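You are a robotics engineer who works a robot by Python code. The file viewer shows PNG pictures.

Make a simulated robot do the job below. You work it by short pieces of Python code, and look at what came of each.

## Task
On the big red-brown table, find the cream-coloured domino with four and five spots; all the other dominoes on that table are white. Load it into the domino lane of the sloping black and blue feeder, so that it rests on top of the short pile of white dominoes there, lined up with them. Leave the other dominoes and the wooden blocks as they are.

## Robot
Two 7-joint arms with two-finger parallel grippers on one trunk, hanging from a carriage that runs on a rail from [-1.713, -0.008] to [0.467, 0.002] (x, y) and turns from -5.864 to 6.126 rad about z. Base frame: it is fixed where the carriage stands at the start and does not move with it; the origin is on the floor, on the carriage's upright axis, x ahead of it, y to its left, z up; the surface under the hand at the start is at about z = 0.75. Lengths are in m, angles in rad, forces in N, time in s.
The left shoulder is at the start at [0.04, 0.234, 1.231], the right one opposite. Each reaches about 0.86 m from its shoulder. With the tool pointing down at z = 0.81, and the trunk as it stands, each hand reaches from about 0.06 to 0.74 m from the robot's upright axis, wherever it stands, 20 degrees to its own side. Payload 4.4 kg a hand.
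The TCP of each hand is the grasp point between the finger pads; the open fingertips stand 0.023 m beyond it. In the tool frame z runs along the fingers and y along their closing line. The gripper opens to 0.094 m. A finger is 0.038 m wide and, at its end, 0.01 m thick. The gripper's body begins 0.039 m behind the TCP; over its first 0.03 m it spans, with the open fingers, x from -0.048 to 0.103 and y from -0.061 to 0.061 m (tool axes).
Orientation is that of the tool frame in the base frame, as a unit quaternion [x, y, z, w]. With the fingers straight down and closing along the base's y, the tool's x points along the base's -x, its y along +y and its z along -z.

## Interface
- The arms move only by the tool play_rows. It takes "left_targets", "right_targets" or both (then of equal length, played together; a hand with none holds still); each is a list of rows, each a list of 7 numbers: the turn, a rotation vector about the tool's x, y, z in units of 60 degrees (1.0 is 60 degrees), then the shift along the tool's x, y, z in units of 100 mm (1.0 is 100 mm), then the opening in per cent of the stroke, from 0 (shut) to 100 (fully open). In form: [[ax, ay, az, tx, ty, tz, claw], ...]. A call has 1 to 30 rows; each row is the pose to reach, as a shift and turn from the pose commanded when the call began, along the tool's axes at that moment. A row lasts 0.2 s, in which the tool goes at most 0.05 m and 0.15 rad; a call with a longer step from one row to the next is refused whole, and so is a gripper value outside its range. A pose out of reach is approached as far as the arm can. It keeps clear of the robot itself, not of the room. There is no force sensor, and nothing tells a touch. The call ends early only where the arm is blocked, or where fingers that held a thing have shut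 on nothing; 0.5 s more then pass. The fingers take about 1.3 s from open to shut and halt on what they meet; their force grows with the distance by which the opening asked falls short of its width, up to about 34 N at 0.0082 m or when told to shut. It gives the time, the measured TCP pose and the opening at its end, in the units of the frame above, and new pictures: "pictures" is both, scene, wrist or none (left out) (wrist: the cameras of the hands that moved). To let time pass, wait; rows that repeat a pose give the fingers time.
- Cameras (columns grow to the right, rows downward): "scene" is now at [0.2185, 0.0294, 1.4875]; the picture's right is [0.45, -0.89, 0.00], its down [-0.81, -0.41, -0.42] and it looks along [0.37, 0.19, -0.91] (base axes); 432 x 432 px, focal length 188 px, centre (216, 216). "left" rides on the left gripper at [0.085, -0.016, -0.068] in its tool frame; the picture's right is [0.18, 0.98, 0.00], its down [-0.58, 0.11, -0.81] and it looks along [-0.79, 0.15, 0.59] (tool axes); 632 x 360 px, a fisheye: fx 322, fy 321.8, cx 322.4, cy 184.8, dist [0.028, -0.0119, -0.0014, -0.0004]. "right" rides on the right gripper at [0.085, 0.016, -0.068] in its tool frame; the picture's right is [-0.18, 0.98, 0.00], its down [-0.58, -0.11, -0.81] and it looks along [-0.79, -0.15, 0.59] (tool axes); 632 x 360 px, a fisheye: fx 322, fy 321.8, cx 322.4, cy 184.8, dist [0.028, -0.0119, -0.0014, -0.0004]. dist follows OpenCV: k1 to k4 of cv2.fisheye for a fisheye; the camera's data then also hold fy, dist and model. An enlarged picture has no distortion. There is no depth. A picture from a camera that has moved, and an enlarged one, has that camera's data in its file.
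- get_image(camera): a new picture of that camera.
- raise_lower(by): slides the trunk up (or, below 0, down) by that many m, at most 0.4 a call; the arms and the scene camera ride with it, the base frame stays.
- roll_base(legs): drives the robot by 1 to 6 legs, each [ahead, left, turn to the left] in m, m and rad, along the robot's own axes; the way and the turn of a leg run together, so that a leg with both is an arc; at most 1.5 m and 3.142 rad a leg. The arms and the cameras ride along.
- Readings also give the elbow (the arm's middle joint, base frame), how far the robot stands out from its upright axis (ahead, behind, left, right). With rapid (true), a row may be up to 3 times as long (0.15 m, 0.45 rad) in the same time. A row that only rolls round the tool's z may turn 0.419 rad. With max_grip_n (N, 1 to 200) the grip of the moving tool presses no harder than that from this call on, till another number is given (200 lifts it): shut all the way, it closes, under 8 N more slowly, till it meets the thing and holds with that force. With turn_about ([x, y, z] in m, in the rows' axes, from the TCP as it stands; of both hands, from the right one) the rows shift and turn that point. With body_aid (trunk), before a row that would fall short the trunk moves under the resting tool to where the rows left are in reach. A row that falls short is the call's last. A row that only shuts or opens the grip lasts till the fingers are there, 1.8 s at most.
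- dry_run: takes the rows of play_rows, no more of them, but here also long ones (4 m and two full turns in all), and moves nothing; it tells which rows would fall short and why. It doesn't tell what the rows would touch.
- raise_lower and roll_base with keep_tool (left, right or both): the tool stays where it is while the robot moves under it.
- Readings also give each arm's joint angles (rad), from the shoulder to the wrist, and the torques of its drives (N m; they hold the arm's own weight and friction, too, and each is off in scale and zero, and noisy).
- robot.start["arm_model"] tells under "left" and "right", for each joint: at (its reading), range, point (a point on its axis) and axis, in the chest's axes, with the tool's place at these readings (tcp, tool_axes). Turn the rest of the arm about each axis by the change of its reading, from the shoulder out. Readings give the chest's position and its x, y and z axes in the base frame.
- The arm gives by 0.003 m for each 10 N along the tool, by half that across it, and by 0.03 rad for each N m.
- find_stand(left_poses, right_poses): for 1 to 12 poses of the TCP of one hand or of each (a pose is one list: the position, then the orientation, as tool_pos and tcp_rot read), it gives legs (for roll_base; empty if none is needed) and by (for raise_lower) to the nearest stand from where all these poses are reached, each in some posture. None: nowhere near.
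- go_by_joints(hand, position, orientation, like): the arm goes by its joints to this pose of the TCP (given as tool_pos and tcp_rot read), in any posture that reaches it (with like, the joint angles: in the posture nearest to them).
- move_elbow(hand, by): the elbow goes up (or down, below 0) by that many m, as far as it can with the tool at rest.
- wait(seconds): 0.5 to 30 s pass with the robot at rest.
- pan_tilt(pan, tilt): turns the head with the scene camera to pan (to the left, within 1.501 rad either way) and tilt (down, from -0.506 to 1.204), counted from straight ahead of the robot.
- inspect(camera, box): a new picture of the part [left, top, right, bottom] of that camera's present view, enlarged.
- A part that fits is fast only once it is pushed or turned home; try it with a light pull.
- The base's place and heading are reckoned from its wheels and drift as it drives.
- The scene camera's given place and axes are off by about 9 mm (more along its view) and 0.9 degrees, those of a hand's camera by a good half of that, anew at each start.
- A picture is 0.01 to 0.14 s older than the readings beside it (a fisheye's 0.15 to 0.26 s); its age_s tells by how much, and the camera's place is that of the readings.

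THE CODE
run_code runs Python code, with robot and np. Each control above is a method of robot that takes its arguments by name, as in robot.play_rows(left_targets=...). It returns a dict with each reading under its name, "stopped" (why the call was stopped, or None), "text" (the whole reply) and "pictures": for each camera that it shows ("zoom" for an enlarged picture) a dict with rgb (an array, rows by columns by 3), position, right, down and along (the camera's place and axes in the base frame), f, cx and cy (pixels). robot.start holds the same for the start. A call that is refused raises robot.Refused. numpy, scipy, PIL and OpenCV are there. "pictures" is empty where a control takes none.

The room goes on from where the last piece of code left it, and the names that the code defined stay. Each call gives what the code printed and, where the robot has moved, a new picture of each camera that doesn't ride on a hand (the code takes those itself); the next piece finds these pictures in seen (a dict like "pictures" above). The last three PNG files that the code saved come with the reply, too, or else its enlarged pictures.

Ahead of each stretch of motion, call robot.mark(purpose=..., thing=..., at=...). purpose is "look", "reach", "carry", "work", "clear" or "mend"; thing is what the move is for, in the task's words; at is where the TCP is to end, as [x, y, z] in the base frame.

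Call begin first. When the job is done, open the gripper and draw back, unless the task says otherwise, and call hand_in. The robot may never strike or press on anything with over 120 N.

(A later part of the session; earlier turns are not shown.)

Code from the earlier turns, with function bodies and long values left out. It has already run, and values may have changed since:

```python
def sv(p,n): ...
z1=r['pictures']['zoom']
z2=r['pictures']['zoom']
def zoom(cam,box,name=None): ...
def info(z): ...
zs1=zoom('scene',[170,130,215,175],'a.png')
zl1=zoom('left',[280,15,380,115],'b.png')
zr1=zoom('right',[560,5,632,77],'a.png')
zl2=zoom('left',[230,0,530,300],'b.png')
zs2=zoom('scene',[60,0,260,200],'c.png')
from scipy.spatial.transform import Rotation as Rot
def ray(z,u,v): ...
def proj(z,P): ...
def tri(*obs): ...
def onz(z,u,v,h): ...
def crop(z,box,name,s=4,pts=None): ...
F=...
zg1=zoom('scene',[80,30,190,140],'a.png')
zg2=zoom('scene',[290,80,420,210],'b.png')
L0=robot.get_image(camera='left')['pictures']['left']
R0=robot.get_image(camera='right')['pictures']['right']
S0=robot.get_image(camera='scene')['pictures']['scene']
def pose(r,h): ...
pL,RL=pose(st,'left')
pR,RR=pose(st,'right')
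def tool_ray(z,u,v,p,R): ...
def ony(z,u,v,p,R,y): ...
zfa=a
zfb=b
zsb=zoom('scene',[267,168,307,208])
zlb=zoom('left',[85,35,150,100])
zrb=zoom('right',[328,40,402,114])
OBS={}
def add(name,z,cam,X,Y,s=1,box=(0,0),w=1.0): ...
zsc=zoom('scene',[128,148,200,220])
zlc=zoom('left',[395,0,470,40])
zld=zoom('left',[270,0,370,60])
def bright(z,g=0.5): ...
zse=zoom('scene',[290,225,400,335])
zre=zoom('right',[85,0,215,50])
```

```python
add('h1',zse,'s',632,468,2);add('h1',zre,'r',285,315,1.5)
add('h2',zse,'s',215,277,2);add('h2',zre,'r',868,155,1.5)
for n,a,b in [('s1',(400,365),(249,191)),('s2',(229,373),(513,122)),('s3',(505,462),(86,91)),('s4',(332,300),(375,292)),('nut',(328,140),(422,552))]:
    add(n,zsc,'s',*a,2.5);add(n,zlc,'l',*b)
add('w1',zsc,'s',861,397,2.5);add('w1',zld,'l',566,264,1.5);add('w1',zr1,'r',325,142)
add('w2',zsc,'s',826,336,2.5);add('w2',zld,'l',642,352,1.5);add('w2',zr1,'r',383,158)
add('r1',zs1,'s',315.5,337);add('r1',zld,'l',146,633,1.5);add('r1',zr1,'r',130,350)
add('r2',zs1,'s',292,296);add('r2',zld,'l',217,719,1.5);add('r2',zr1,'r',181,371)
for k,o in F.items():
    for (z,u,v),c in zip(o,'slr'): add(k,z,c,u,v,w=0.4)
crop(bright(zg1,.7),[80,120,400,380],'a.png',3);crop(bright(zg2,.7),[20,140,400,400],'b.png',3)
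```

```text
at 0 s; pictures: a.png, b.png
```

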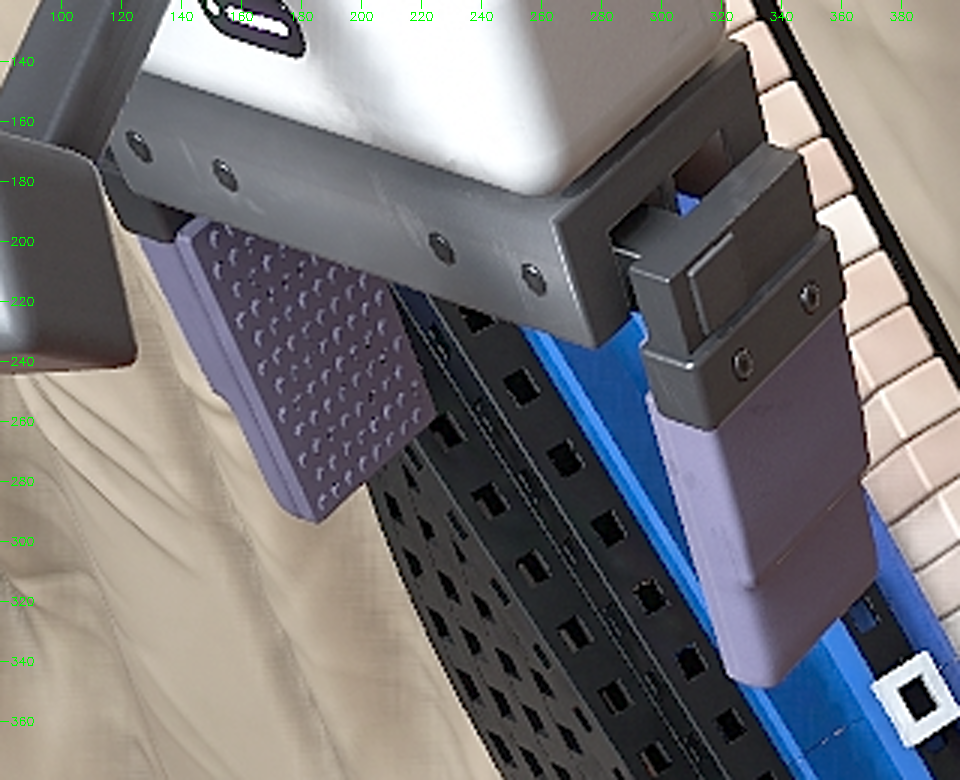

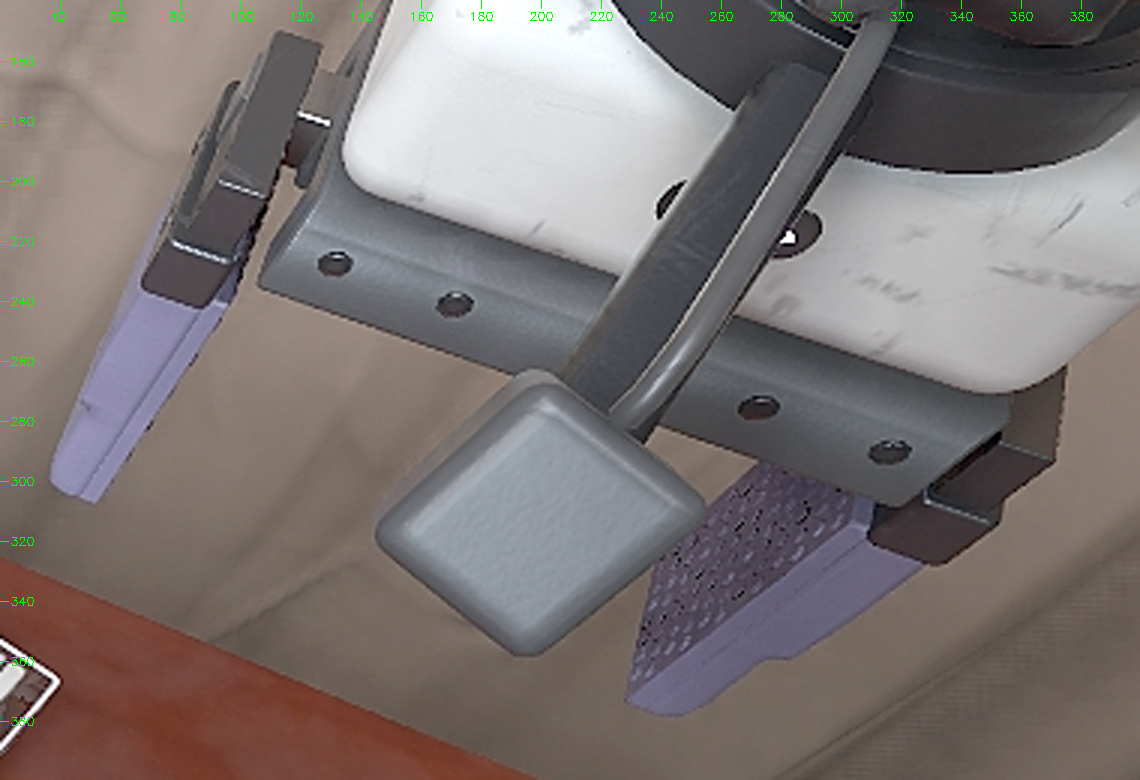

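```python
from scipy.optimize import least_squares
POSES={'L0':(pL,RL),'R0':(pR,RR)}
for z in [zl1,zl2,L0,zfa,zfb,zlb,zlc,zld]: z['pose']='L0'; z['cam']='l'
for z in [zr1,R0,zrb,zre]: z['pose']='R0'; z['cam']='r'
for z in [z1,z2,zs1,zs2,zg1,zg2,S0,zsb,zsc,zse]: z['pose']=None; z['cam']='s'
TOBS=[]
def addt(kind,sx,sy,posek,z,X,Y,s=1,box=(0,0),w=1.0,op=0.094):
    TOBS.append((kind,sx,sy,posek,z,(X+.5)/s-.5+box[0],(Y+.5)/s-.5+box[1],w,op))
for (k,sy),a,b,c,d in zip([('so',1),('si',1),('si',-1),('so',-1)],[(138,146),(225,175),(442,247),(535,278)],[(335,263),(455,304),(759,407),(889,452)],[(1243,694),(1067,701),(490,680),(243,649)],[(1279,652),(1005,692),(358,721),(171,711)]):
    addt(k,1,sy,'L0',zg1,*a,3,(80,120));addt(k,1,sy,'R0',zg2,*b,3,(20,140));addt(k,1,sy,'L0',L0,*c,3,(80,60),w=.4);addt(k,1,sy,'R0',R0,*d,3,(80,60),w=.4)
addt('t',1,-1,'L0',zfa,396,159,w=.4);addt('t',1,1,'L0',zfb,280,133,w=.4);addt('t',-1,1,'L0',zfb,108,388,w=.3)
addt('t',1,1,'L0',zg1,318,523,3,(80,120),w=.5);addt('t',-1,1,'L0',zg1,436,412,3,(80,120),w=.5)
addt('t',1,-1,'R0',R0,330,172,3,(80,60),w=.3);addt('t',-1,-1,'R0',R0,445,350,3,(80,60),w=.2);addt('t',1,1,'R0',R0,1118,50,3,(80,60),w=.3)
addt('t',1,1,'R0',zg2,96,503,3,(20,140),w=.5);addt('t',1,-1,'R0',zg2,625,700,3,(20,140),w=.5)
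addt('b',1,-1,'L0',L0,228,447,3,(80,60),w=.15);addt('b',1,1,'L0',L0,1217,533,3,(80,60),w=.15);addt('b',1,-1,'R0',R0,210,540,3,(80,60),w=.15);addt('b',1,1,'R0',R0,1281,432,3,(80,60),w=.15);addt('b',1,1,'L0',zg1,190,237,3,(80,120),w=.4)
CAL={c:np.zeros(6) for c in 'slr'}; DP={}
def cpose(k,DP_=None):
    DP_=DP if DP_ is None else DP_
    p,R=POSES[k]; d=DP_.get(k,np.zeros(6)); return p+d[:3],Rot.from_rotvec(d[3:]).as_matrix()@R
def cc(z,CAL_=None,DP_=None):
    CAL_=CAL if CAL_ is None else CAL_; DP_=DP if DP_ is None else DP_
    M=np.stack([z['right'],z['down'],z['along']],1); c=CAL_[z['cam']]
    o=z['position']+M@c[:3]; M=M@Rot.from_rotvec(c[3:]).as_matrix()
    if z.get('pose') in DP_:
        p,R=POSES[z['pose']]; d=DP_[z['pose']]; Q=Rot.from_rotvec(d[3:]).as_matrix()
        o=p+d[:3]+Q@(o-p); M=Q@M
    y=dict(z); y.update(position=o,right=M[:,0],down=M[:,1],along=M[:,2]); return y
G0=np.array([0.03,0.04,0.022,-0.045, 0.018,0.048,0.023, 0.019,-0.025])
def tpt(kind,sx,sy,g,op=0.094):
    if kind=='so': return np.array([g[0],sy*g[1],g[3]])
    if kind=='si': return np.array([g[0],sy*g[2],g[3]])
    if kind=='t': return np.array([sx*g[4],sy*(g[5]-.047+op/2),g[6]])
    if kind=='b': return np.array([sx*g[7],sy*(g[5]-.047+op/2),g[8]])
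def camray(z,u,v):
    o,d=ray(z,u,v); M=np.stack([z['right'],z['down'],z['along']],1); return np.linalg.solve(M,d)
EXTRA=[]
def BA(verbose=True):
    global CAL,DP,G,PT,COV,SOL
    names=[n for n in OBS if len(OBS[n])>1]; pk=list(POSES)
    P0=[tri(*[(cc(o[0]),o[2],o[3]) for o in OBS[n]])[0] for n in names]
    x0=np.concatenate([CAL[c] for c in 'slr']+[np.zeros(6*len(pk)),G0]+P0)
    ob=[(i,o[0],camray(o[0],o[2],o[3]),o[4]) for i,n in enumerate(names) for o in OBS[n]]
    tb=[(t,camray(t[4],t[5],t[6])) for t in TOBS]
    def un(x):
        C={c:x[6*i:6*i+6] for i,c in enumerate('slr')}; D={k:x[18+6*i:24+6*i] for i,k in enumerate(pk)}
        j=18+6*len(pk); return C,D,x[j:j+9],x[j+9:].reshape(-1,3)
    def f(x):
        C,D,g,Pp=un(x); r=[]; cache={}
        def res(z,dc,P,w):
            key=(z['cam'],z.get('pose'))
            if key not in cache:
                y=cc(z,C,D); cache[key]=(y['position'],np.stack([y['right'],y['down'],y['along']],1))
            o,M=cache[key]; v=(P-o); v=v/np.linalg.norm(v)
            return (v-M@dc)*w/0.0006
        for i,z,dc,w in ob: r.append(res(z,dc,Pp[i],w))
        for t,dc in tb:
            p,R=cpose(t[3],D); r.append(res(t[4],dc,p+R@tpt(t[0],t[1],t[2],g,t[8]),t[7]))
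        r.append(C['s']/np.array([.006,.006,.01,.01,.01,.01]))
        for c in 'lr': r.append(C[c]/np.array([.0035,.0035,.005,.006,.006,.006]))
        for k in pk: r.append(D[k]/np.array([.0007]*3+[.002]*3))
        r.append([(g[6]-.023)/.0007,(g[5]-.048)/.0007])
        PTl=dict(zip(names,Pp))
        for e in EXTRA: r.append(e(PTl))
        return np.concatenate(r)
    s=least_squares(f,x0,x_scale=0.01); SOL=s
    CAL,DP,G,Pp=un(s.x); PT=dict(zip(names,Pp)); COV=np.linalg.inv(s.jac.T@s.jac); sd=un(np.sqrt(np.diag(COV)))
    if verbose:
        print('cost',s.cost,len(s.fun)); 
        for c in 'slr': print(c,CAL[c],sd[0][c])
        print(DP); print('G',G)
        j=0
        for i,n in enumerate(names):
            m=len(OBS[n]); print(n,PT[n],sd[3][i],np.linalg.norm(s.fun[3*j:3*(j+m)].reshape(-1,3),axis=1).round(1)); j+=m
        print(np.linalg.norm(s.fun[3*j:3*(j+len(tb))].reshape(-1,3),axis=1).round(1))
BA()
```

```text
cost 16.73774456149828 311
s [ 0.0062  0.0024 -0.004   0.0116 -0.0092 -0.006 ] [0.0011 0.0015 0.0014 0.0035 0.0022 0.0017]
l [-0.002  -0.0027 -0.0049  0.0025 -0.0045  0.0087] [0.0002 0.0007 0.0008 0.0037 0.0019 0.0013]
r [ 0.0016 -0.0027  0.0045  0.0026 -0.0047  0.0034] [0.0002 0.0007 0.0008 0.0037 0.0019 0.0013]
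{'L0': array([-0.0003,  0.0001, -0.0003,  0.0005,  0.0001, -0.0007]), 'R0': array([ 0.0003,  0.    ,  0.0003, -0.0001,  0.0002, -0.001 ])}
G [ 0.0262  0.0394  0.0216 -0.0481  0.0185  0.0478  0.0228  0.0184 -0.028 ]
b1 [ 0.7655 -0.0439  0.7826] [0.0023 0.0012 0.0026] [0.3 0.3 0.3]
b2 [ 0.7751 -0.0071  0.7827] [0.0023 0.0011 0.0026] [0.2 0.1 0.1]
b3 [ 0.808  -0.0596  0.7913] [0.0024 0.0012 0.0027] [0.1 0.3 0.2]
b4 [ 0.8026 -0.0221  0.7912] [0.0023 0.0012 0.0026] [0.2 0.  0.1]
f1 [ 0.7423 -0.086   0.7545] [0.0023 0.0013 0.0027] [0.7 0.4 0.4]
f2 [0.7719 0.0177 0.7543] [0.0023 0.0011 0.0027] [0.4 0.4 0.2]
h1 [ 0.5035 -0.4     0.8283] [0.0019 0.0025 0.0031] [0.1 0. ]
h2 [ 0.5027 -0.2241  0.8291] [0.0018 0.0016 0.0029] [0.4 0.3]
s1 [0.572 0.523 0.803] [0.0022 0.0021 0.0035] [0.2 0.1]
s2 [0.5546 0.5815 0.7852] [0.0023 0.0027 0.004 ] [0. 0.]
s3 [0.565  0.4851 0.7863] [0.0021 0.0018 0.0033] [0.1 0.1]
s4 [0.5918 0.5686 0.7867] [0.0024 0.0027 0.0041] [0.1 0.1]
nut [0.6554 0.6227 0.7693] [0.0032 0.0037 0.0053] [0.4 0.3]
w1 [0.6035 0.3723 0.8398] [0.0018 0.0011 0.002 ] [0.2 0.1 0.2]
w2 [0.6081 0.3849 0.8545] [0.0017 0.0012 0.002 ] [1.5 0.5 0.8]
r1 [0.6546 0.3122 0.877 ] [0.0017 0.001  0.0019] [0.9 0.4 1.1]
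r2 [0.6587 0.3249 0.8925] [0.0016 0.001  0.0018] [0.3 0.9 1. ]
A [0.6567 0.383  0.9304] [0.0018 0.0013 0.0022] [0.3 0.1 0.1]
B [0.6768 0.3756 0.9316] [0.0019 0.0013 0.0022] [0.3 0.1 0.2]
C [0.6438 0.3465 0.8871] [0.0018 0.0012 0.0023] [0.6 0.9 1.4]
D [0.6655 0.3391 0.8864] [0.0019 0.0012 0.0023] [0.6 0.5 0.7]
M1 [0.6612 0.3987 0.918 ] [0.0029 0.0016 0.004 ] [0.3 0.1]
M2 [0.6792 0.3929 0.9179] [0.003  0.0016 0.0039] [0.3 0.2]
E [0.6874 0.4096 0.9008] [0.0032 0.0018 0.0043] [0.1 0.1]
[0.7 0.5 0.2 0.3 0.5 0.2 0.4 0.4 0.1 0.1 0.3 0.1 0.2 0.6 0.5 0.2 0.6 0.2
 0.3 0.1 0.6 0.4 0.3 0.3 0.4 0.4 1.1 0.1 1.2 0.4 0.3]
at 0 s; pictures: none, as the robot has not moved
```

```python
def Z(cam,box,posek=None):
    z=zoom(cam,box); z['cam']=cam[0]; z['pose']=posek; return z
zsf=Z('scene',[142,95,214,167]); zlf=Z('left',[320,60,440,180],'L0'); zrf=Z('right',[510,20,632,142],'R0')
crop(bright(zsf,.6),[0,0,432,432],'a.png',2.5);crop(bright(zlf,.6),[0,0,632,632],'b.png',2);crop(bright(zrf,.6),[0,0,632,632],'c.png',2)
```

```text
at 0 s; pictures: a.png, b.png, c.png
```

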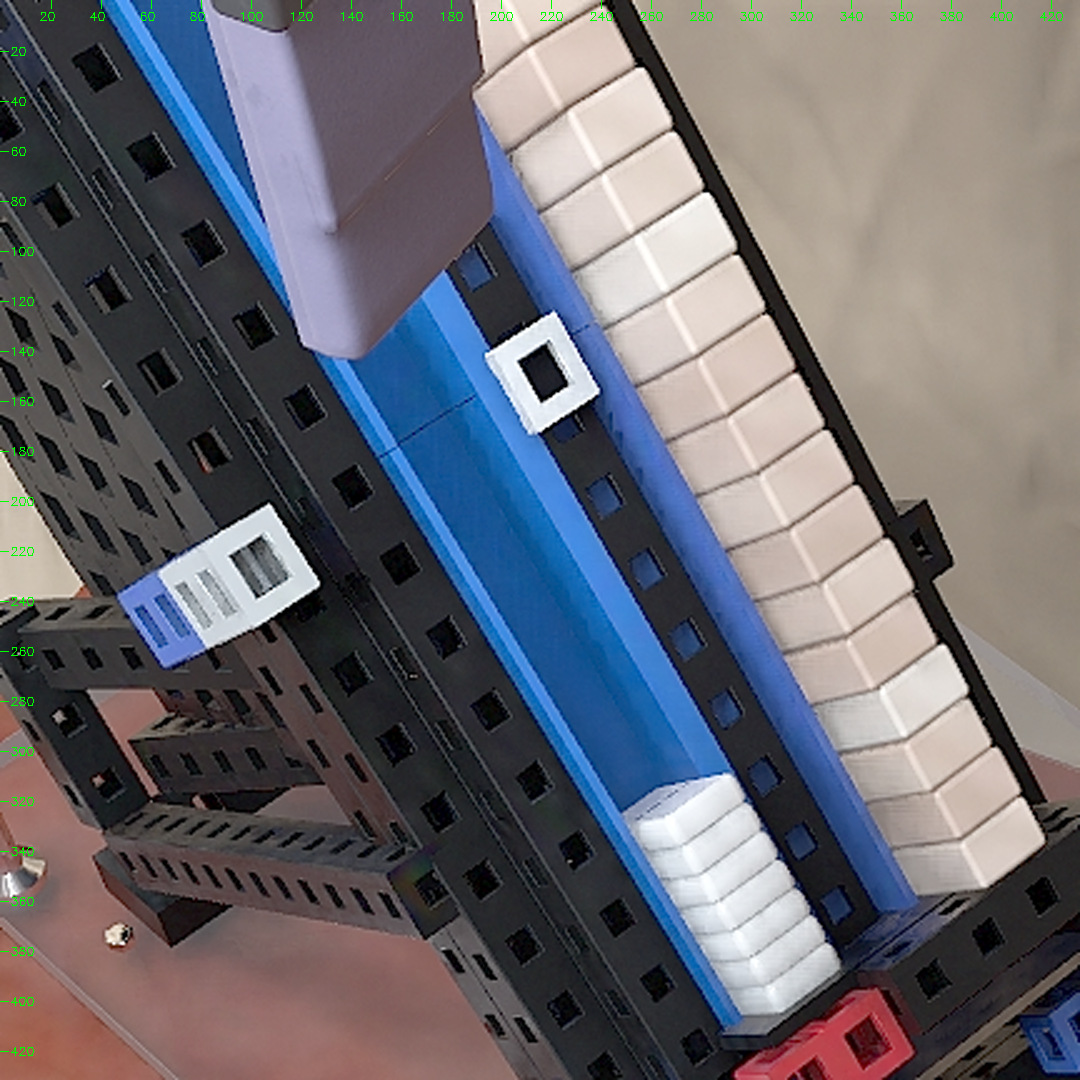

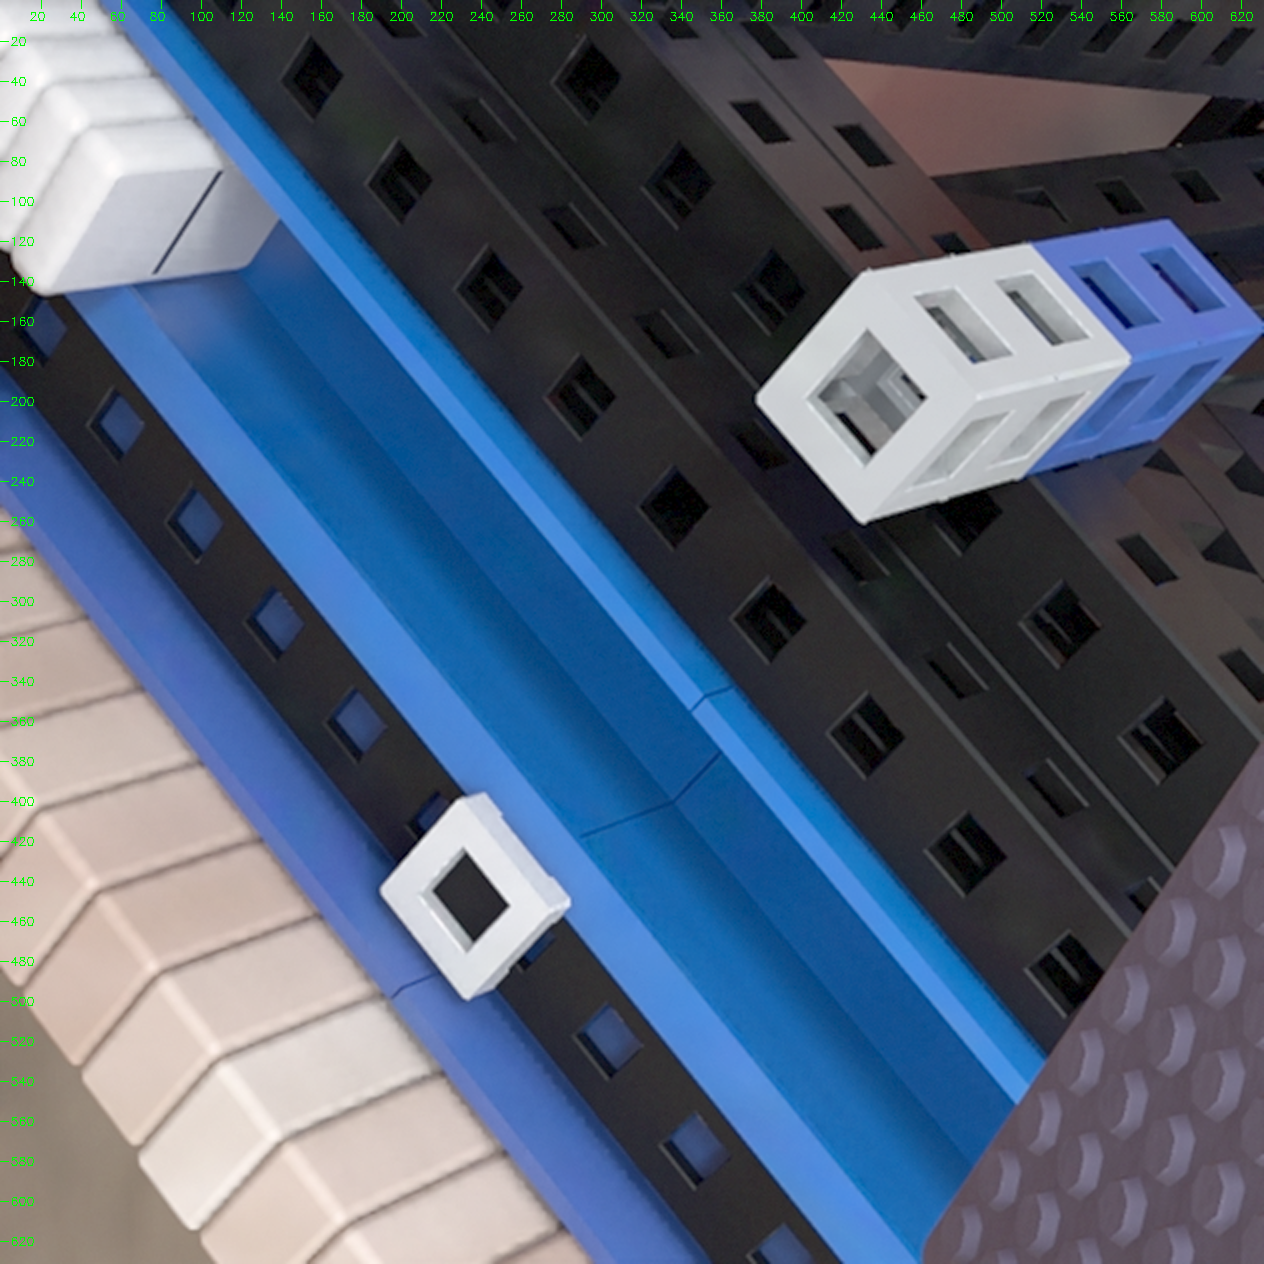

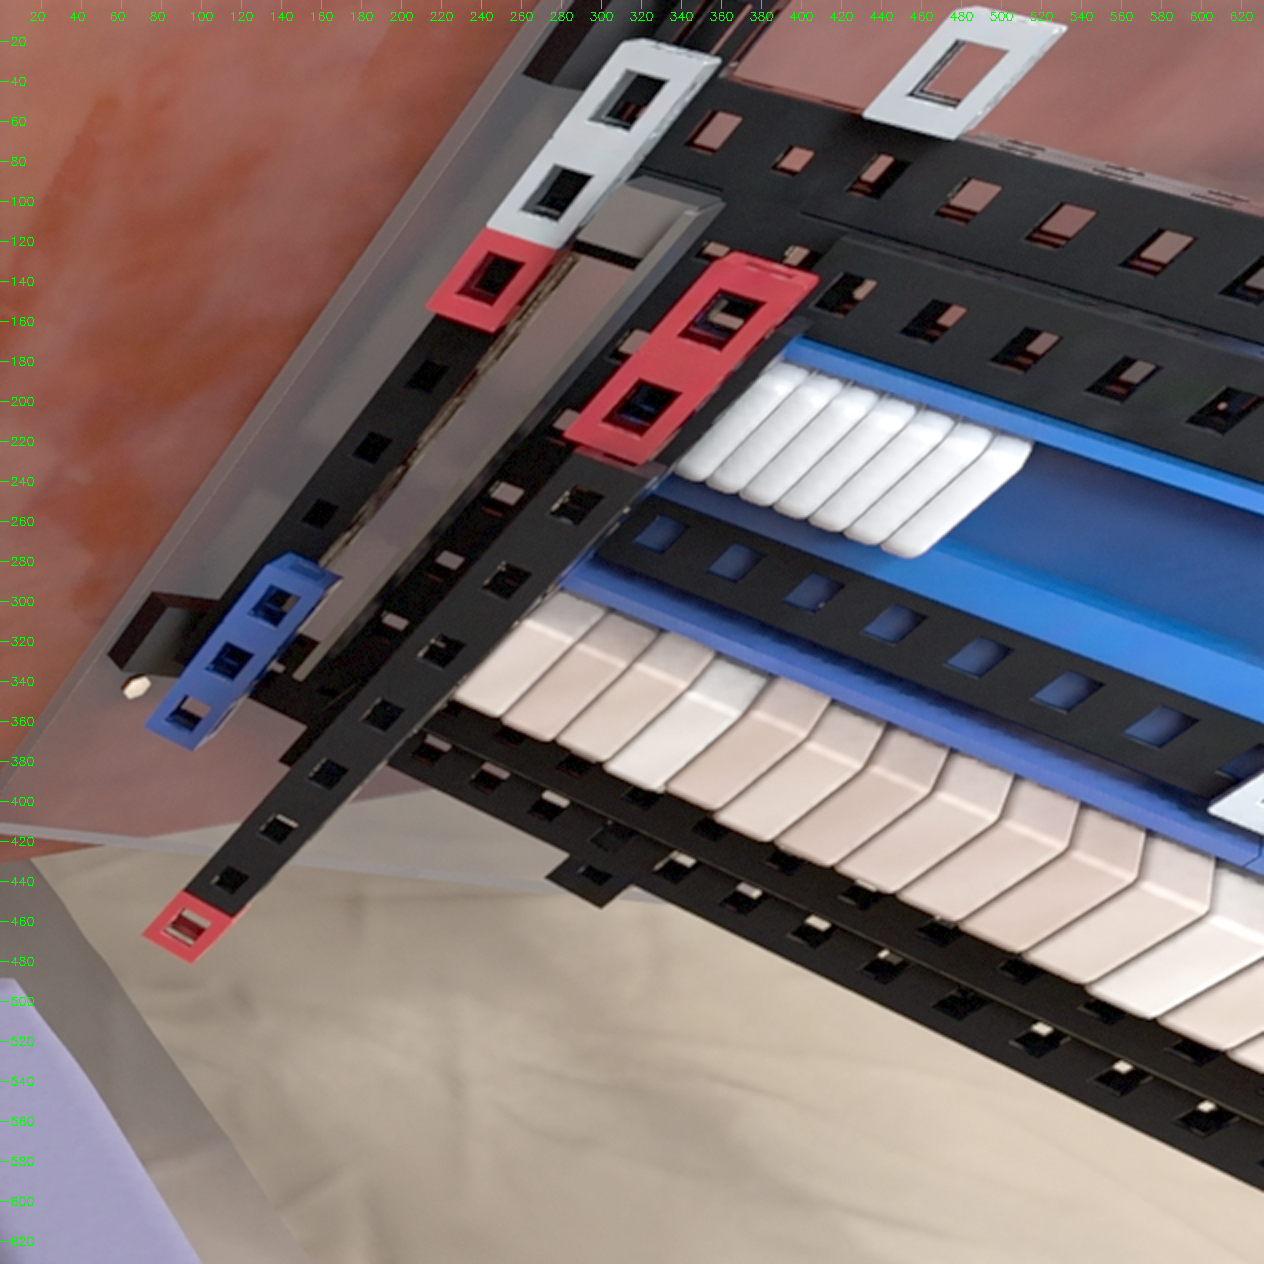

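```python
S_={'d1':(835,907),'d2':(800,842),'d3':(764,776),'d4':(726,708),'d5':(686,640),'d6':(646,569),'d7':(605,497),'d10':(473,268),
'k1':(697,1047),'k2':(657,983),'k3':(617,917),'k4':(575,850),'k5':(533,780),'k6':(489,709),'k7':(445,637),'k8':(399,563),'k9':(352,486),'k10':(304,407),'k11':(254,326),'k12':(203,243),
'c1':(599,391),'c2':(555,313),'p1':(321,582),'p2':(270,504),'j1':(946,645),'j2':(969,695),'j3':(880,688),'j4':(901,737),'seamf':(477,398),'seamn':(398,448)}
R_={'d1':(660,534),'d2':(735,562),'d3':(813,592),'d4':(894,623),'d5':(978,656),'d6':(1067,690),'d7':(1160,726),'k1':(846,294),'k2':(933,322),'k3':(1026,350),'k4':(1122,380),'k5':(1223,410),'c1':(1209,809),'j1':(657,791),'j2':(603,763),'j3':(742,708),'j4':(688,686)}
L_={'d4':(116,424),'d5':(194,522),'d6':(274,622),'d7':(356,724),'d10':(609,1040),'k4':(312,77),'k5':(400,181),'k6':(490,289),'k7':(581,397),'k8':(675,507),'k9':(770,620),'k10':(867,735),'k11':(966,853),'k12':(1067,972),'c1':(380,890),'c2':(467,998),'p1':(756,399),'p2':(862,523),'seamf':(580,838),'seamn':(692,711)}
for k,v in S_.items(): add(k,zsf,'s',*v,2.5,w=.7)
for k,v in R_.items(): add(k,zrf,'r',*v,2,w=.7)
for k,v in L_.items(): add(k,zlf,'l',*v,2,w=.7)
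for k,v in {'k1':(522,548),'k2':(597,637),'k3':(672,726)}.items(): add(k,zld,'l',*v,1.5,w=.7)
BA()
def feeder():
    global U,W,N,FR
    K=np.array([PT['k%d'%i] for i in range(1,13)])
    c=np.polyfit(np.arange(12),K,1); U=c[0]/np.linalg.norm(c[0]); print('pitch',np.linalg.norm(c[0]),'U',U,'elev',np.degrees(np.arcsin(U[2])),'az',np.degrees(np.arctan2(U[1],U[0])))
    W=np.cross(U,[0,0,1]);W/=np.linalg.norm(W); N=np.cross(W,U); FR=np.stack([W,U,N],1); print(W,N)
feeder()
for k in PT:
    if k[0] not in 'bfh': print(k,(FR.T@(PT[k]-PT['A'])*1000).round(1))
```

```text
cost 27.85537920736146 521
s [ 0.007   0.0025 -0.0036  0.0119 -0.0102 -0.0066] [0.001  0.0015 0.0014 0.0034 0.0022 0.0017]
l [-0.0021 -0.0027 -0.0046  0.0026 -0.0039  0.0084] [0.0002 0.0007 0.0008 0.0037 0.0019 0.0013]
r [ 0.0015 -0.0028  0.0048  0.0024 -0.0044  0.0036] [0.0002 0.0007 0.0008 0.0037 0.0019 0.0013]
{'L0': array([-0.0001,  0.0001, -0.0005,  0.0007,  0.0003, -0.    ]), 'R0': array([ 0.0001,  0.    ,  0.0005,  0.0004,  0.    , -0.0009])}
G [ 0.0261  0.0393  0.0216 -0.048   0.0185  0.0477  0.0228  0.0184 -0.028 ]
b1 [ 0.7664 -0.0435  0.7817] [0.0022 0.0011 0.0024] [0.2 0.2 0.3]
b2 [ 0.7759 -0.0067  0.7819] [0.0022 0.0011 0.0024] [0.1 0.1 0.1]
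b3 [ 0.809  -0.0592  0.7903] [0.0023 0.0012 0.0025] [0.2 0.3 0.2]
b4 [ 0.8036 -0.0216  0.7904] [0.0023 0.0011 0.0024] [0.3 0.1 0.2]
f1 [ 0.7432 -0.0857  0.7535] [0.0023 0.0012 0.0025] [0.7 0.6 0.4]
f2 [0.7727 0.0182 0.7536] [0.0023 0.0011 0.0025] [0.5 0.4 0.2]
h1 [ 0.5035 -0.3985  0.8298] [0.0019 0.0024 0.003 ] [0.1 0.1]
h2 [ 0.5027 -0.2234  0.8302] [0.0018 0.0015 0.0029] [0.4 0.3]
s1 [0.5719 0.5231 0.8031] [0.002  0.0018 0.003 ] [0.2 0.1]
s2 [0.5543 0.5815 0.7855] [0.0021 0.0022 0.0033] [0. 0.]
s3 [0.565  0.4853 0.7863] [0.002  0.0016 0.0028] [0.1 0.1]
s4 [0.5915 0.5686 0.787 ] [0.0022 0.0022 0.0034] [0.1 0. ]
nut [0.6549 0.6225 0.7699] [0.0028 0.003  0.0043] [0.4 0.2]
w1 [0.6034 0.3724 0.8402] [0.0017 0.0011 0.0018] [0.4 0.1 0.2]
w2 [0.608  0.3851 0.8549] [0.0017 0.0011 0.0018] [1.9 0.6 0.8]
r1 [0.6546 0.3125 0.8772] [0.0016 0.001  0.0017] [0.6 0.3 0.7]
r2 [0.6587 0.3252 0.8927] [0.0016 0.001  0.0017] [0.9 1.1 1.5]
A [0.6565 0.3832 0.9308] [0.0018 0.0013 0.0021] [0.2 0.2 0.2]
B [0.6766 0.3758 0.9319] [0.0018 0.0013 0.0021] [0.3 0.2 0.4]
C [0.6437 0.3467 0.8874] [0.0018 0.0012 0.0022] [0.5 0.9 1.6]
D [0.6655 0.3394 0.8867] [0.0019 0.0012 0.0022] [0.5 0.5 0.9]
M1 [0.6614 0.3991 0.9176] [0.0028 0.0016 0.0038] [0.2 0.1]
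M2 [0.6795 0.3932 0.9175] [0.0029 0.0015 0.0038] [0.3 0.2]
E [0.6876 0.41   0.9004] [0.0031 0.0017 0.0042] [0.2 0.1]
d1 [0.69   0.3573 0.8782] [0.0022 0.002  0.0027] [0.5 0.4]
d2 [0.6932 0.3686 0.8945] [0.0022 0.002  0.0026] [0. 0.]
d3 [0.6965 0.38   0.9105] [0.0022 0.0021 0.0026] [0.2 0.1]
d4 [0.7    0.3916 0.9263] [0.0017 0.0012 0.0019] [0.5 0.5 0.2]
d5 [0.7039 0.4038 0.9414] [0.0017 0.0012 0.0018] [0.6 0.4 0.3]
d6 [0.7077 0.416  0.9566] [0.0016 0.0012 0.0018] [0.5 0.4 0.3]
d7 [0.7116 0.4283 0.9716] [0.0016 0.0012 0.0018] [0.2 0.3 0.2]
d10 [0.7221 0.4645 1.0179] [0.0027 0.0017 0.0026] [0.3 0.1]
k1 [0.6345 0.3708 0.8696] [0.0017 0.0011 0.0019] [0.1 0.5 0.4]
k2 [0.639  0.3837 0.8844] [0.0017 0.0011 0.0019] [0.4 0.4 0.2]
k3 [0.643  0.3962 0.8998] [0.0016 0.0012 0.0018] [0.3 0.2 0.1]
k4 [0.647  0.4087 0.915 ] [0.0016 0.0012 0.0018] [0.6 0.3 0.2]
k5 [0.651  0.4212 0.9301] [0.0016 0.0012 0.0018] [0.9 0.5 0.2]
k6 [0.6539 0.4332 0.9474] [0.0021 0.0014 0.0027] [0. 0.]
k7 [0.658  0.4456 0.9624] [0.0022 0.0015 0.0027] [0. 0.]
k8 [0.662  0.4581 0.9775] [0.0022 0.0016 0.0027] [0.1 0. ]
k9 [0.6658 0.4704 0.993 ] [0.0024 0.0018 0.0028] [0. 0.]
k10 [0.6697 0.4828 1.0083] [0.0025 0.0019 0.0029] [0.2 0.1]
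k11 [0.6735 0.495  1.0239] [0.0027 0.0022 0.0029] [0.1 0. ]
k12 [0.6773 0.5073 1.0391] [0.003  0.0024 0.003 ] [0.2 0.1]
c1 [0.724  0.4338 0.9921] [0.0016 0.0012 0.0018] [0.3 0.5 0.2]
c2 [0.7285 0.4467 1.0071] [0.0025 0.0016 0.0026] [0.1 0. ]
p1 [0.6295 0.4537 0.9982] [0.002  0.0016 0.0026] [0.5 0.3]
p2 [0.6336 0.4663 1.0132] [0.0021 0.0017 0.0026] [0. 0.]
j1 [0.7264 0.3365 0.95  ] [0.0022 0.0019 0.0024] [0.8 0.6]
j2 [0.7248 0.3298 0.9364] [0.0022 0.0019 0.0025] [0.2 0.2]
j3 [0.7047 0.3449 0.9476] [0.0021 0.0019 0.0024] [2.  1.5]
j4 [0.7038 0.3391 0.9349] [0.0021 0.0019 0.0024] [1.3 1. ]
seamf [0.7044 0.4569 0.9968] [0.0025 0.0017 0.0027] [1.1 0.6]
seamn [0.6788 0.4638 0.9975] [0.0024 0.0017 0.0027] [0.5 0.2]
[0.7 0.3 0.2 0.4 0.4 0.2 0.5 0.3 0.1 0.1 0.3 0.1 0.5 0.6 0.5 0.3 0.7 0.1
 0.4 0.1 0.5 0.3 0.3 0.2 0.4 0.5 1.  0.1 1.2 0.4 0.3]
pitch 0.020186731422866828 U [0.1906 0.613  0.7667] elev 50.06107869596382 az 72.72961176719079
[ 0.9549 -0.2969  0.    ] [-0.2276 -0.7322  0.642 ]
s1 [-122.3  -28.3 -165.2]
s2 [-156.4   -9.3 -215.2]
s3 [-117.7  -65.6 -146.7]
s4 [-117.1   -9.  -213.3]
nut [ -72.6   23.1 -278.2]
w1 [-47.5 -86.1 -38.2]
w2 [-46.8 -66.2 -39.1]
r1 [ 19.2 -84.7  17.8]
r2 [ 19.3 -64.3  17.5]
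A [0. 0. 0.]
B [21.4  0.2  1.5]
C [ -1.4 -58.1   1.7]
D [ 21.6 -58.9   1.7]
M1 [ -0.    0.6 -21.3]
M2 [ 19.    0.3 -21.2]
E [ 21.8  -0.9 -46.2]
d1 [ 39.7 -49.7 -22.5]
d2 [ 39.4 -29.8 -21. ]
d3 [ 39.2  -9.8 -19.9]
d4 [ 39.   10.  -18.9]
d5 [ 39.1  29.8 -19.1]
d6 [ 39.1  49.7 -19.2]
d7 [ 39.2  69.5 -19.4]
d10 [ 38.5 129.2 -18.6]
k1 [-17.3 -58.6 -25.2]
k2 [-16.9 -38.6 -26.2]
k3 [-16.8 -18.3 -26.4]
k4 [-16.7   1.7 -26.7]
k5 [-16.5  21.8 -27.1]
k6 [-17.3  42.9 -25.3]
k7 [-17.1  62.8 -25.7]
k8 [-17.   82.8 -26.1]
k9 [-17. 103. -26.]
k10 [-16.9 123.  -26.2]
k11 [-17.  143.2 -26. ]
k12 [-17.  163.1 -26.1]
c1 [ 49.4  90.9 -13. ]
c2 [ 49.9 111.2 -13.9]
p1 [-46.7  89.8  -2.2]
p2 [-46.5 109.8  -2.7]
j1 [80.6 -0.5 30.5]
j2 [ 81.1 -15.3  27.2]
j3 [57.4 -1.4 27.8]
j4 [ 58.3 -14.8  24.1]
seamf [ 23.9 104.9 -22.5]
seamn [ -2.6 104.8 -21.3]
at 0 s; pictures: none, as the robot has not moved
```

```python
p,R=cpose('L0')
for u,v in [(264.5,193),(325,133),(278,235),(262,184),(323,135),(310,60),(250,98)]:
    print((u,v),ony(cc(zg1),u,v,p,R,-0.047))
zd=Z('scene',[254,271,278,295]); crop(zd,[0,0,432,432],'a.png',2)
zo=Z('scene',[0,230,202,432]); crop(zo,[0,0,432,432],'b.png',2)
zh=Z('scene',[90,0,190,100]); crop(bright(zh,.7),[0,0,432,432],'c.png',2)
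for u,v in [(143,281),(140,320),(139,348)]: print('row',onz(cc(S0),u,v,0.80))
for u,v in [(307,242),(283,318)]: print('box',onz(cc(S0),u,v,0.83))
```

```text
(264.5, 193) [ 0.0258 -0.047  -0.058 ]
(325, 133) [-0.0231 -0.047  -0.0601]
(278, 235) [ 0.0255 -0.047  -0.0396]
(262, 184) [ 0.0256 -0.047  -0.0616]
(323, 135) [-0.0214 -0.047  -0.06  ]
(310, 60) [-0.0241 -0.047  -0.0873]
(250, 98) [ 0.0176 -0.047  -0.0903]
row [0.1662 0.2864 0.8   ]
row [0.0647 0.2226 0.8   ]
row [0.0027 0.1795 0.8   ]
box [ 0.5509 -0.1733  0.83  ]
box [ 0.2786 -0.1749  0.83  ]
at 0 s; pictures: a.png, b.png, c.png
```

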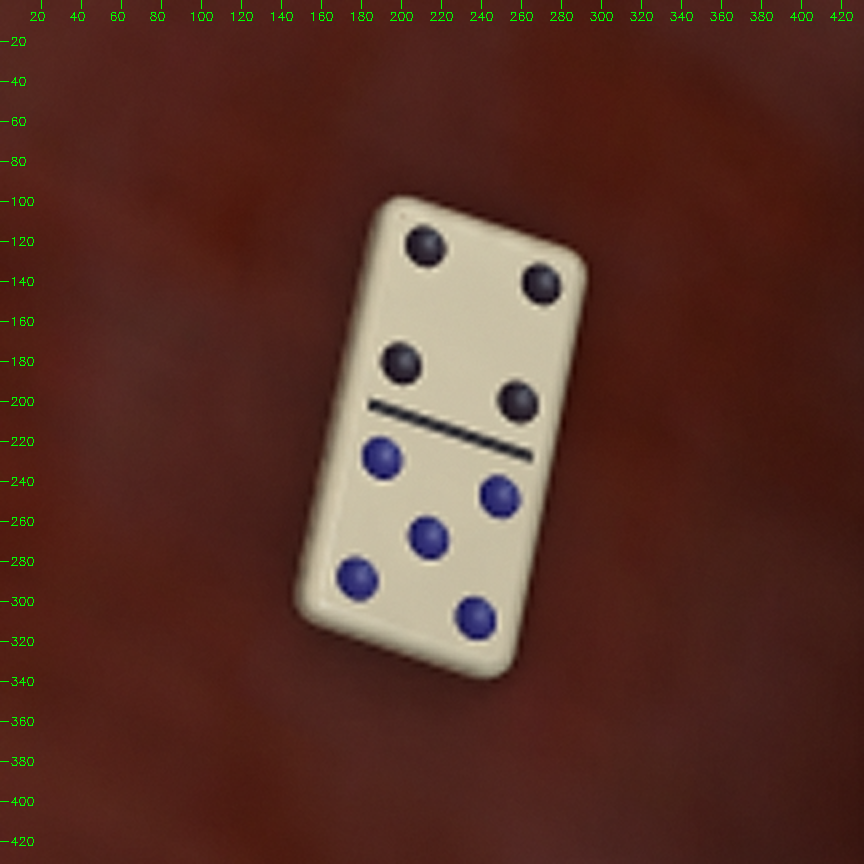

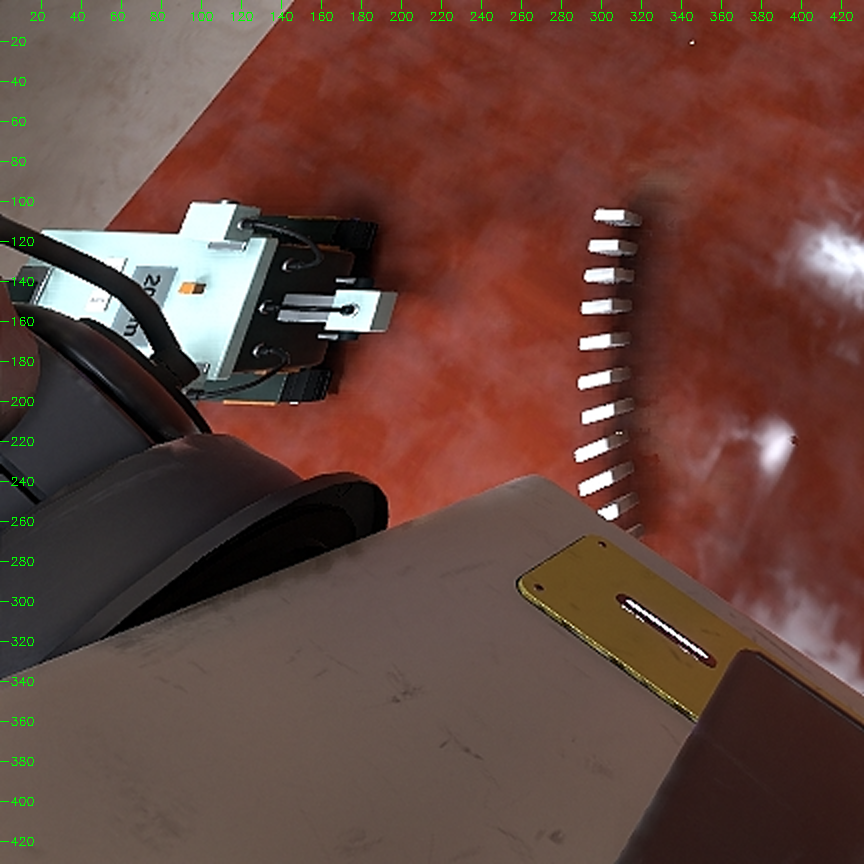

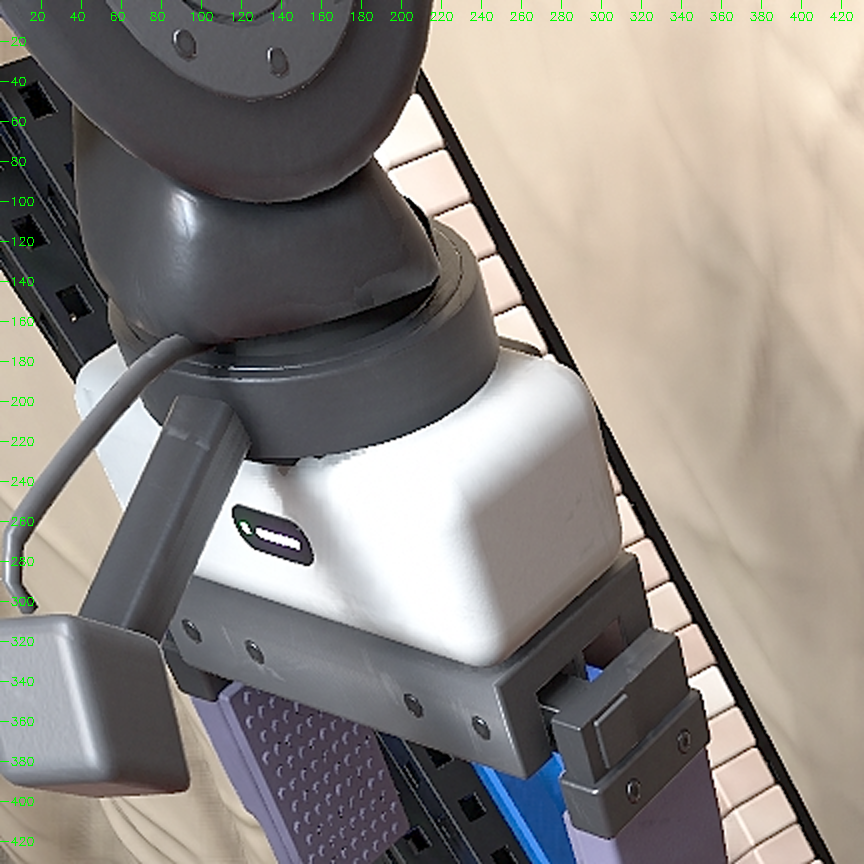

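```python
pipS={'q1':(425,246),'q2':(541,284),'q3':(401,363),'q4':(518,402),'q5':(382,458),'q6':(499,496),'q7':(428,538),'q8':(357,578),'q9':(475,618)}
for k,v in pipS.items(): add(k,zd,'s',*v,2)
Q={k:onz(cc(zd),OBS[k][0][2],OBS[k][0][3],0.760) for k in pipS}
Dc=(Q['q1']+Q['q2']+Q['q8']+Q['q9'])/4; Da=(Q['q1']+Q['q2']-Q['q8']-Q['q9'])/2; print(Dc,Da,np.linalg.norm(Da),np.degrees(np.arctan2(Da[1],Da[0])),np.linalg.norm(Q['q1']-Q['q2'])); Da/=np.linalg.norm(Da)
zb=Z('scene',[265,290,315,340]); crop(bright(zb),[0,0,432,432],'a.png',2)
print(onz(cc(zse),67,69,0.83),onz(cc(zse),34.5,92,0.752))
TH=np.radians(60)
def grasp_pose(Dc,Da,ztab,s=0.007,h=0.001,th=TH):
    up=np.array([0,0,1.]); z=Da*np.sin(th)-up*np.cos(th); x=Da*np.cos(th)+up*np.sin(th); R=np.stack([x,np.cross(z,x),z],1)
    c0=Dc-Da*(0.024-s); c0[2]=ztab+h
    return c0-R@np.array([-0.019,0,0.023]),R
pg,Rg=grasp_pose(Dc,Da,0.752); print(pg,Rg)
for q in [(0.026,.047,-.039),(-0.026,.047,-.039),(-0.026,.047,-.06),(-0.026,.047,-.09),(0,0,-.162)]: print(q,pg+Rg@np.array(q))
AM=robot.start['arm_model']['left']
def fk(q,chest=np.array([0,0,1.2298])):
    T=np.eye(3);t=np.zeros(3);pts=[]
    for i in range(7):
        a=np.array(AM['axis'][i]);a=a/np.linalg.norm(a);c=np.array(AM['point'][i]);Ri=Rot.from_rotvec(a*(q[i]-AM['at'][i])).as_matrix()
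        pts.append(T@c+t+chest); t=t+T@(c-Ri@c);T=T@Ri
    return T@np.array(AM['tcp'])+t+chest,T@np.array(AM['tool_axes']).T,pts
lo,hi=np.array(AM['range']).T
def ik(p,R,q0,chest=np.array([0,0,1.2298])):
    def f(q):
        a,b,_=fk(q,chest); return np.concatenate([(a-p)*10,Rot.from_matrix(b@R.T).as_rotvec()*3,0.02*(q-q0)])
    s=least_squares(f,np.clip(q0,lo+.021,hi-.021),bounds=(lo+.02,hi-.02)); return s.x,np.linalg.norm(s.fun[:6])
print(ik(pg,Rg,np.array(AM['at'])))
zp=-U*np.cos(TH)-N*np.sin(TH); xp=U*np.sin(TH)-N*np.cos(TH); Rp=np.stack([xp,np.cross(zp,xp),zp],1)
pp=PT['A']+FR@np.array([0.0107,0.002,0.002])-Rp@np.array([-0.019,0,0.023]); print(pp)
print(robot.find_stand(left_poses=[list(pg)+list(Rot.from_matrix(Rg).as_quat()),list(pp)+list(Rot.from_matrix(Rp).as_quat())])['text'])
```

```text
[ 0.3658 -0.1056  0.76  ] [0.0375 0.0061 0.    ] 0.037979473414264525 9.238062161145146 0.01359159102140271
[ 0.549  -0.1741  0.83  ] [ 0.5492 -0.1746  0.752 ]
[ 0.3387 -0.11    0.781 ] [[ 0.4935  0.1605  0.8548]
 [ 0.0803 -0.987   0.139 ]
 [ 0.866  -0.     -0.5   ]]
(0.026, 0.047, -0.039) [ 0.3257 -0.1597  0.823 ]
(-0.026, 0.047, -0.039) [ 0.3001 -0.1639  0.7779]
(-0.026, 0.047, -0.06) [ 0.2821 -0.1668  0.7884]
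(-0.026, 0.047, -0.09) [ 0.2565 -0.171   0.8034]
(0, 0, -0.162) [ 0.2002 -0.1325  0.862 ]
(array([-1.1319,  2.5456,  0.6211,  2.4933,  0.313 , -1.011 , -0.7676]), np.float64(3.809770403763909))
[0.6696 0.3893 0.9617]
legs: [[0.0704, 0.0003, 0.0]]
by: 0.0
at 0 s; pictures: scene, a.png
```

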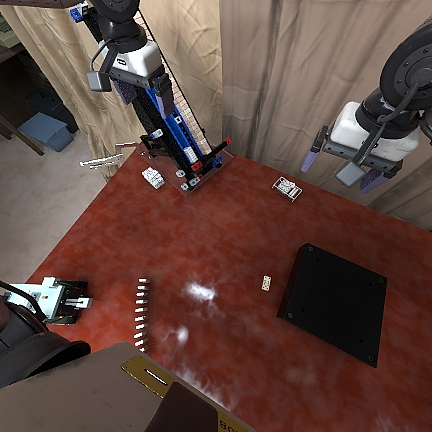

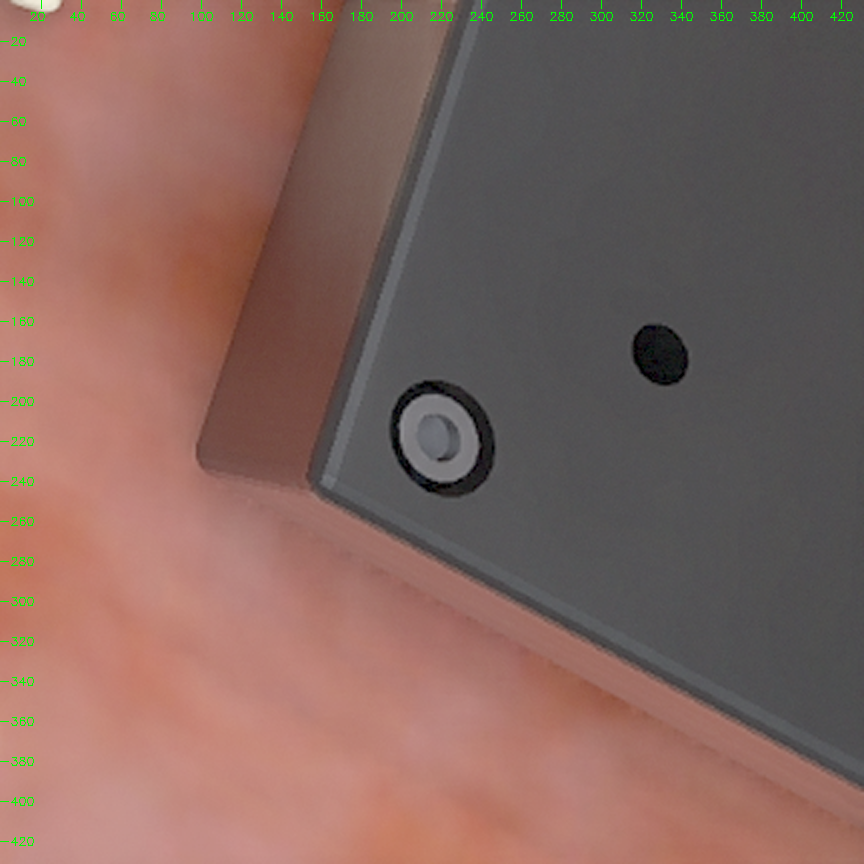

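```python
print(onz(cc(zb),154,243,0.83),onz(cc(zb),96,234,0.752))
rng=np.random.default_rng(0)
for nm,(p_,R_) in {'pick':(pg,Rg),'place':(pp,Rp)}.items():
    print(nm)
    for i in range(30):
        q,e=ik(p_,R_,rng.uniform(lo,hi))
        if e<0.01: print(q.round(2),fk(q)[2][3].round(2),np.minimum(q-lo,hi-q).min().round(2))
```

```text
[ 0.2779 -0.1746  0.83  ] [ 0.2774 -0.1762  0.752 ]
pick
[ 1.15 -0.38 -2.44  1.56  0.48 -1.8  -0.56] [0.34 0.08 1.07] 0.02
[-0.33 -0.38 -0.7   1.56 -1.42 -0.91 -1.98] [-0.05  0.08  0.9 ] 0.02
[-0.33 -0.38 -0.7   1.56 -1.42 -0.91 -1.98] [-0.05  0.08  0.9 ] 0.02
[-0.33 -0.38 -0.7   1.56 -1.42 -0.91 -1.98] [-0.05  0.08  0.9 ] 0.02
[ 0.76 -0.1  -1.97  1.56 -0.17 -1.88 -1.11] [0.29 0.17 0.95] 0.13
[-0.04 -0.14 -1.06  1.56 -1.1  -1.31 -1.84] [0.04 0.15 0.86] 0.26
[ 1.15 -0.38 -2.44  1.56 -2.66  1.79  2.58] [0.34 0.08 1.07] 0.02
[-0.18 -0.23 -0.9   1.56  1.9   1.14  1.23] [-0.    0.12  0.87] 0.17
[-0.33 -0.38 -0.7   1.56 -1.42 -0.91 -1.98] [-0.05  0.08  0.9 ] 0.02
[ 1.05 -0.28 -2.31  1.56 -2.84  1.86  2.43] [0.34 0.11 1.04] 0.02
[-0.33 -0.38 -0.7   1.56 -1.42 -0.91 -1.98] [-0.05  0.08  0.9 ] 0.02
place
[ 1.5   0.65 -1.8   1.09 -1.85  1.36  1.78] [0.35 0.44 1.2 ] 0.65
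[0.88 0.14 0.09 1.09 2.84 1.8  1.02] [0.34 0.29 1.02] 0.02
[ 1.03  0.54 -0.77  1.09  0.57 -1.73 -1.63] [0.34 0.41 1.08] 0.28
[ 1.38 -0.34  1.56  1.09  1.52  1.14  0.57] [0.4  0.14 1.16] 0.06
[ 1.63  0.61 -2.09  1.09 -1.66  1.23  1.81] [0.36 0.43 1.23] 0.48
[0.88 0.14 0.09 1.09 2.84 1.8  1.02] [0.34 0.29 1.02] 0.02
[ 1.3  -0.33  1.4   1.09  1.64  1.22  0.57] [0.39 0.14 1.14] 0.07
[ 1.72  0.55 -2.32  1.09  1.65 -1.12 -1.33] [0.37 0.41 1.26] 0.25
[ 1.8  -0.12  2.55  1.09  0.43  0.69  0.94] [0.41 0.21 1.29] 0.02
[ 1.34  0.66 -1.49  1.09 -2.05  1.49  1.73] [0.35 0.44 1.16] 0.52
[ 1.07 -0.24  0.9   1.09  2.05  1.48  0.65] [0.37 0.17 1.07] 0.16
[ 0.91  0.37 -0.35  1.09  0.17 -1.82 -1.85] [0.34 0.36 1.04] 0.19
[ 1.67  0.59 -2.19  1.09 -1.58  1.18  1.81] [0.37 0.42 1.24] 0.38
[ 1.31 -0.34  1.42  1.09  1.63  1.21  0.57] [0.39 0.14 1.14] 0.07
at 0 s; pictures: none, as the robot has not moved
```

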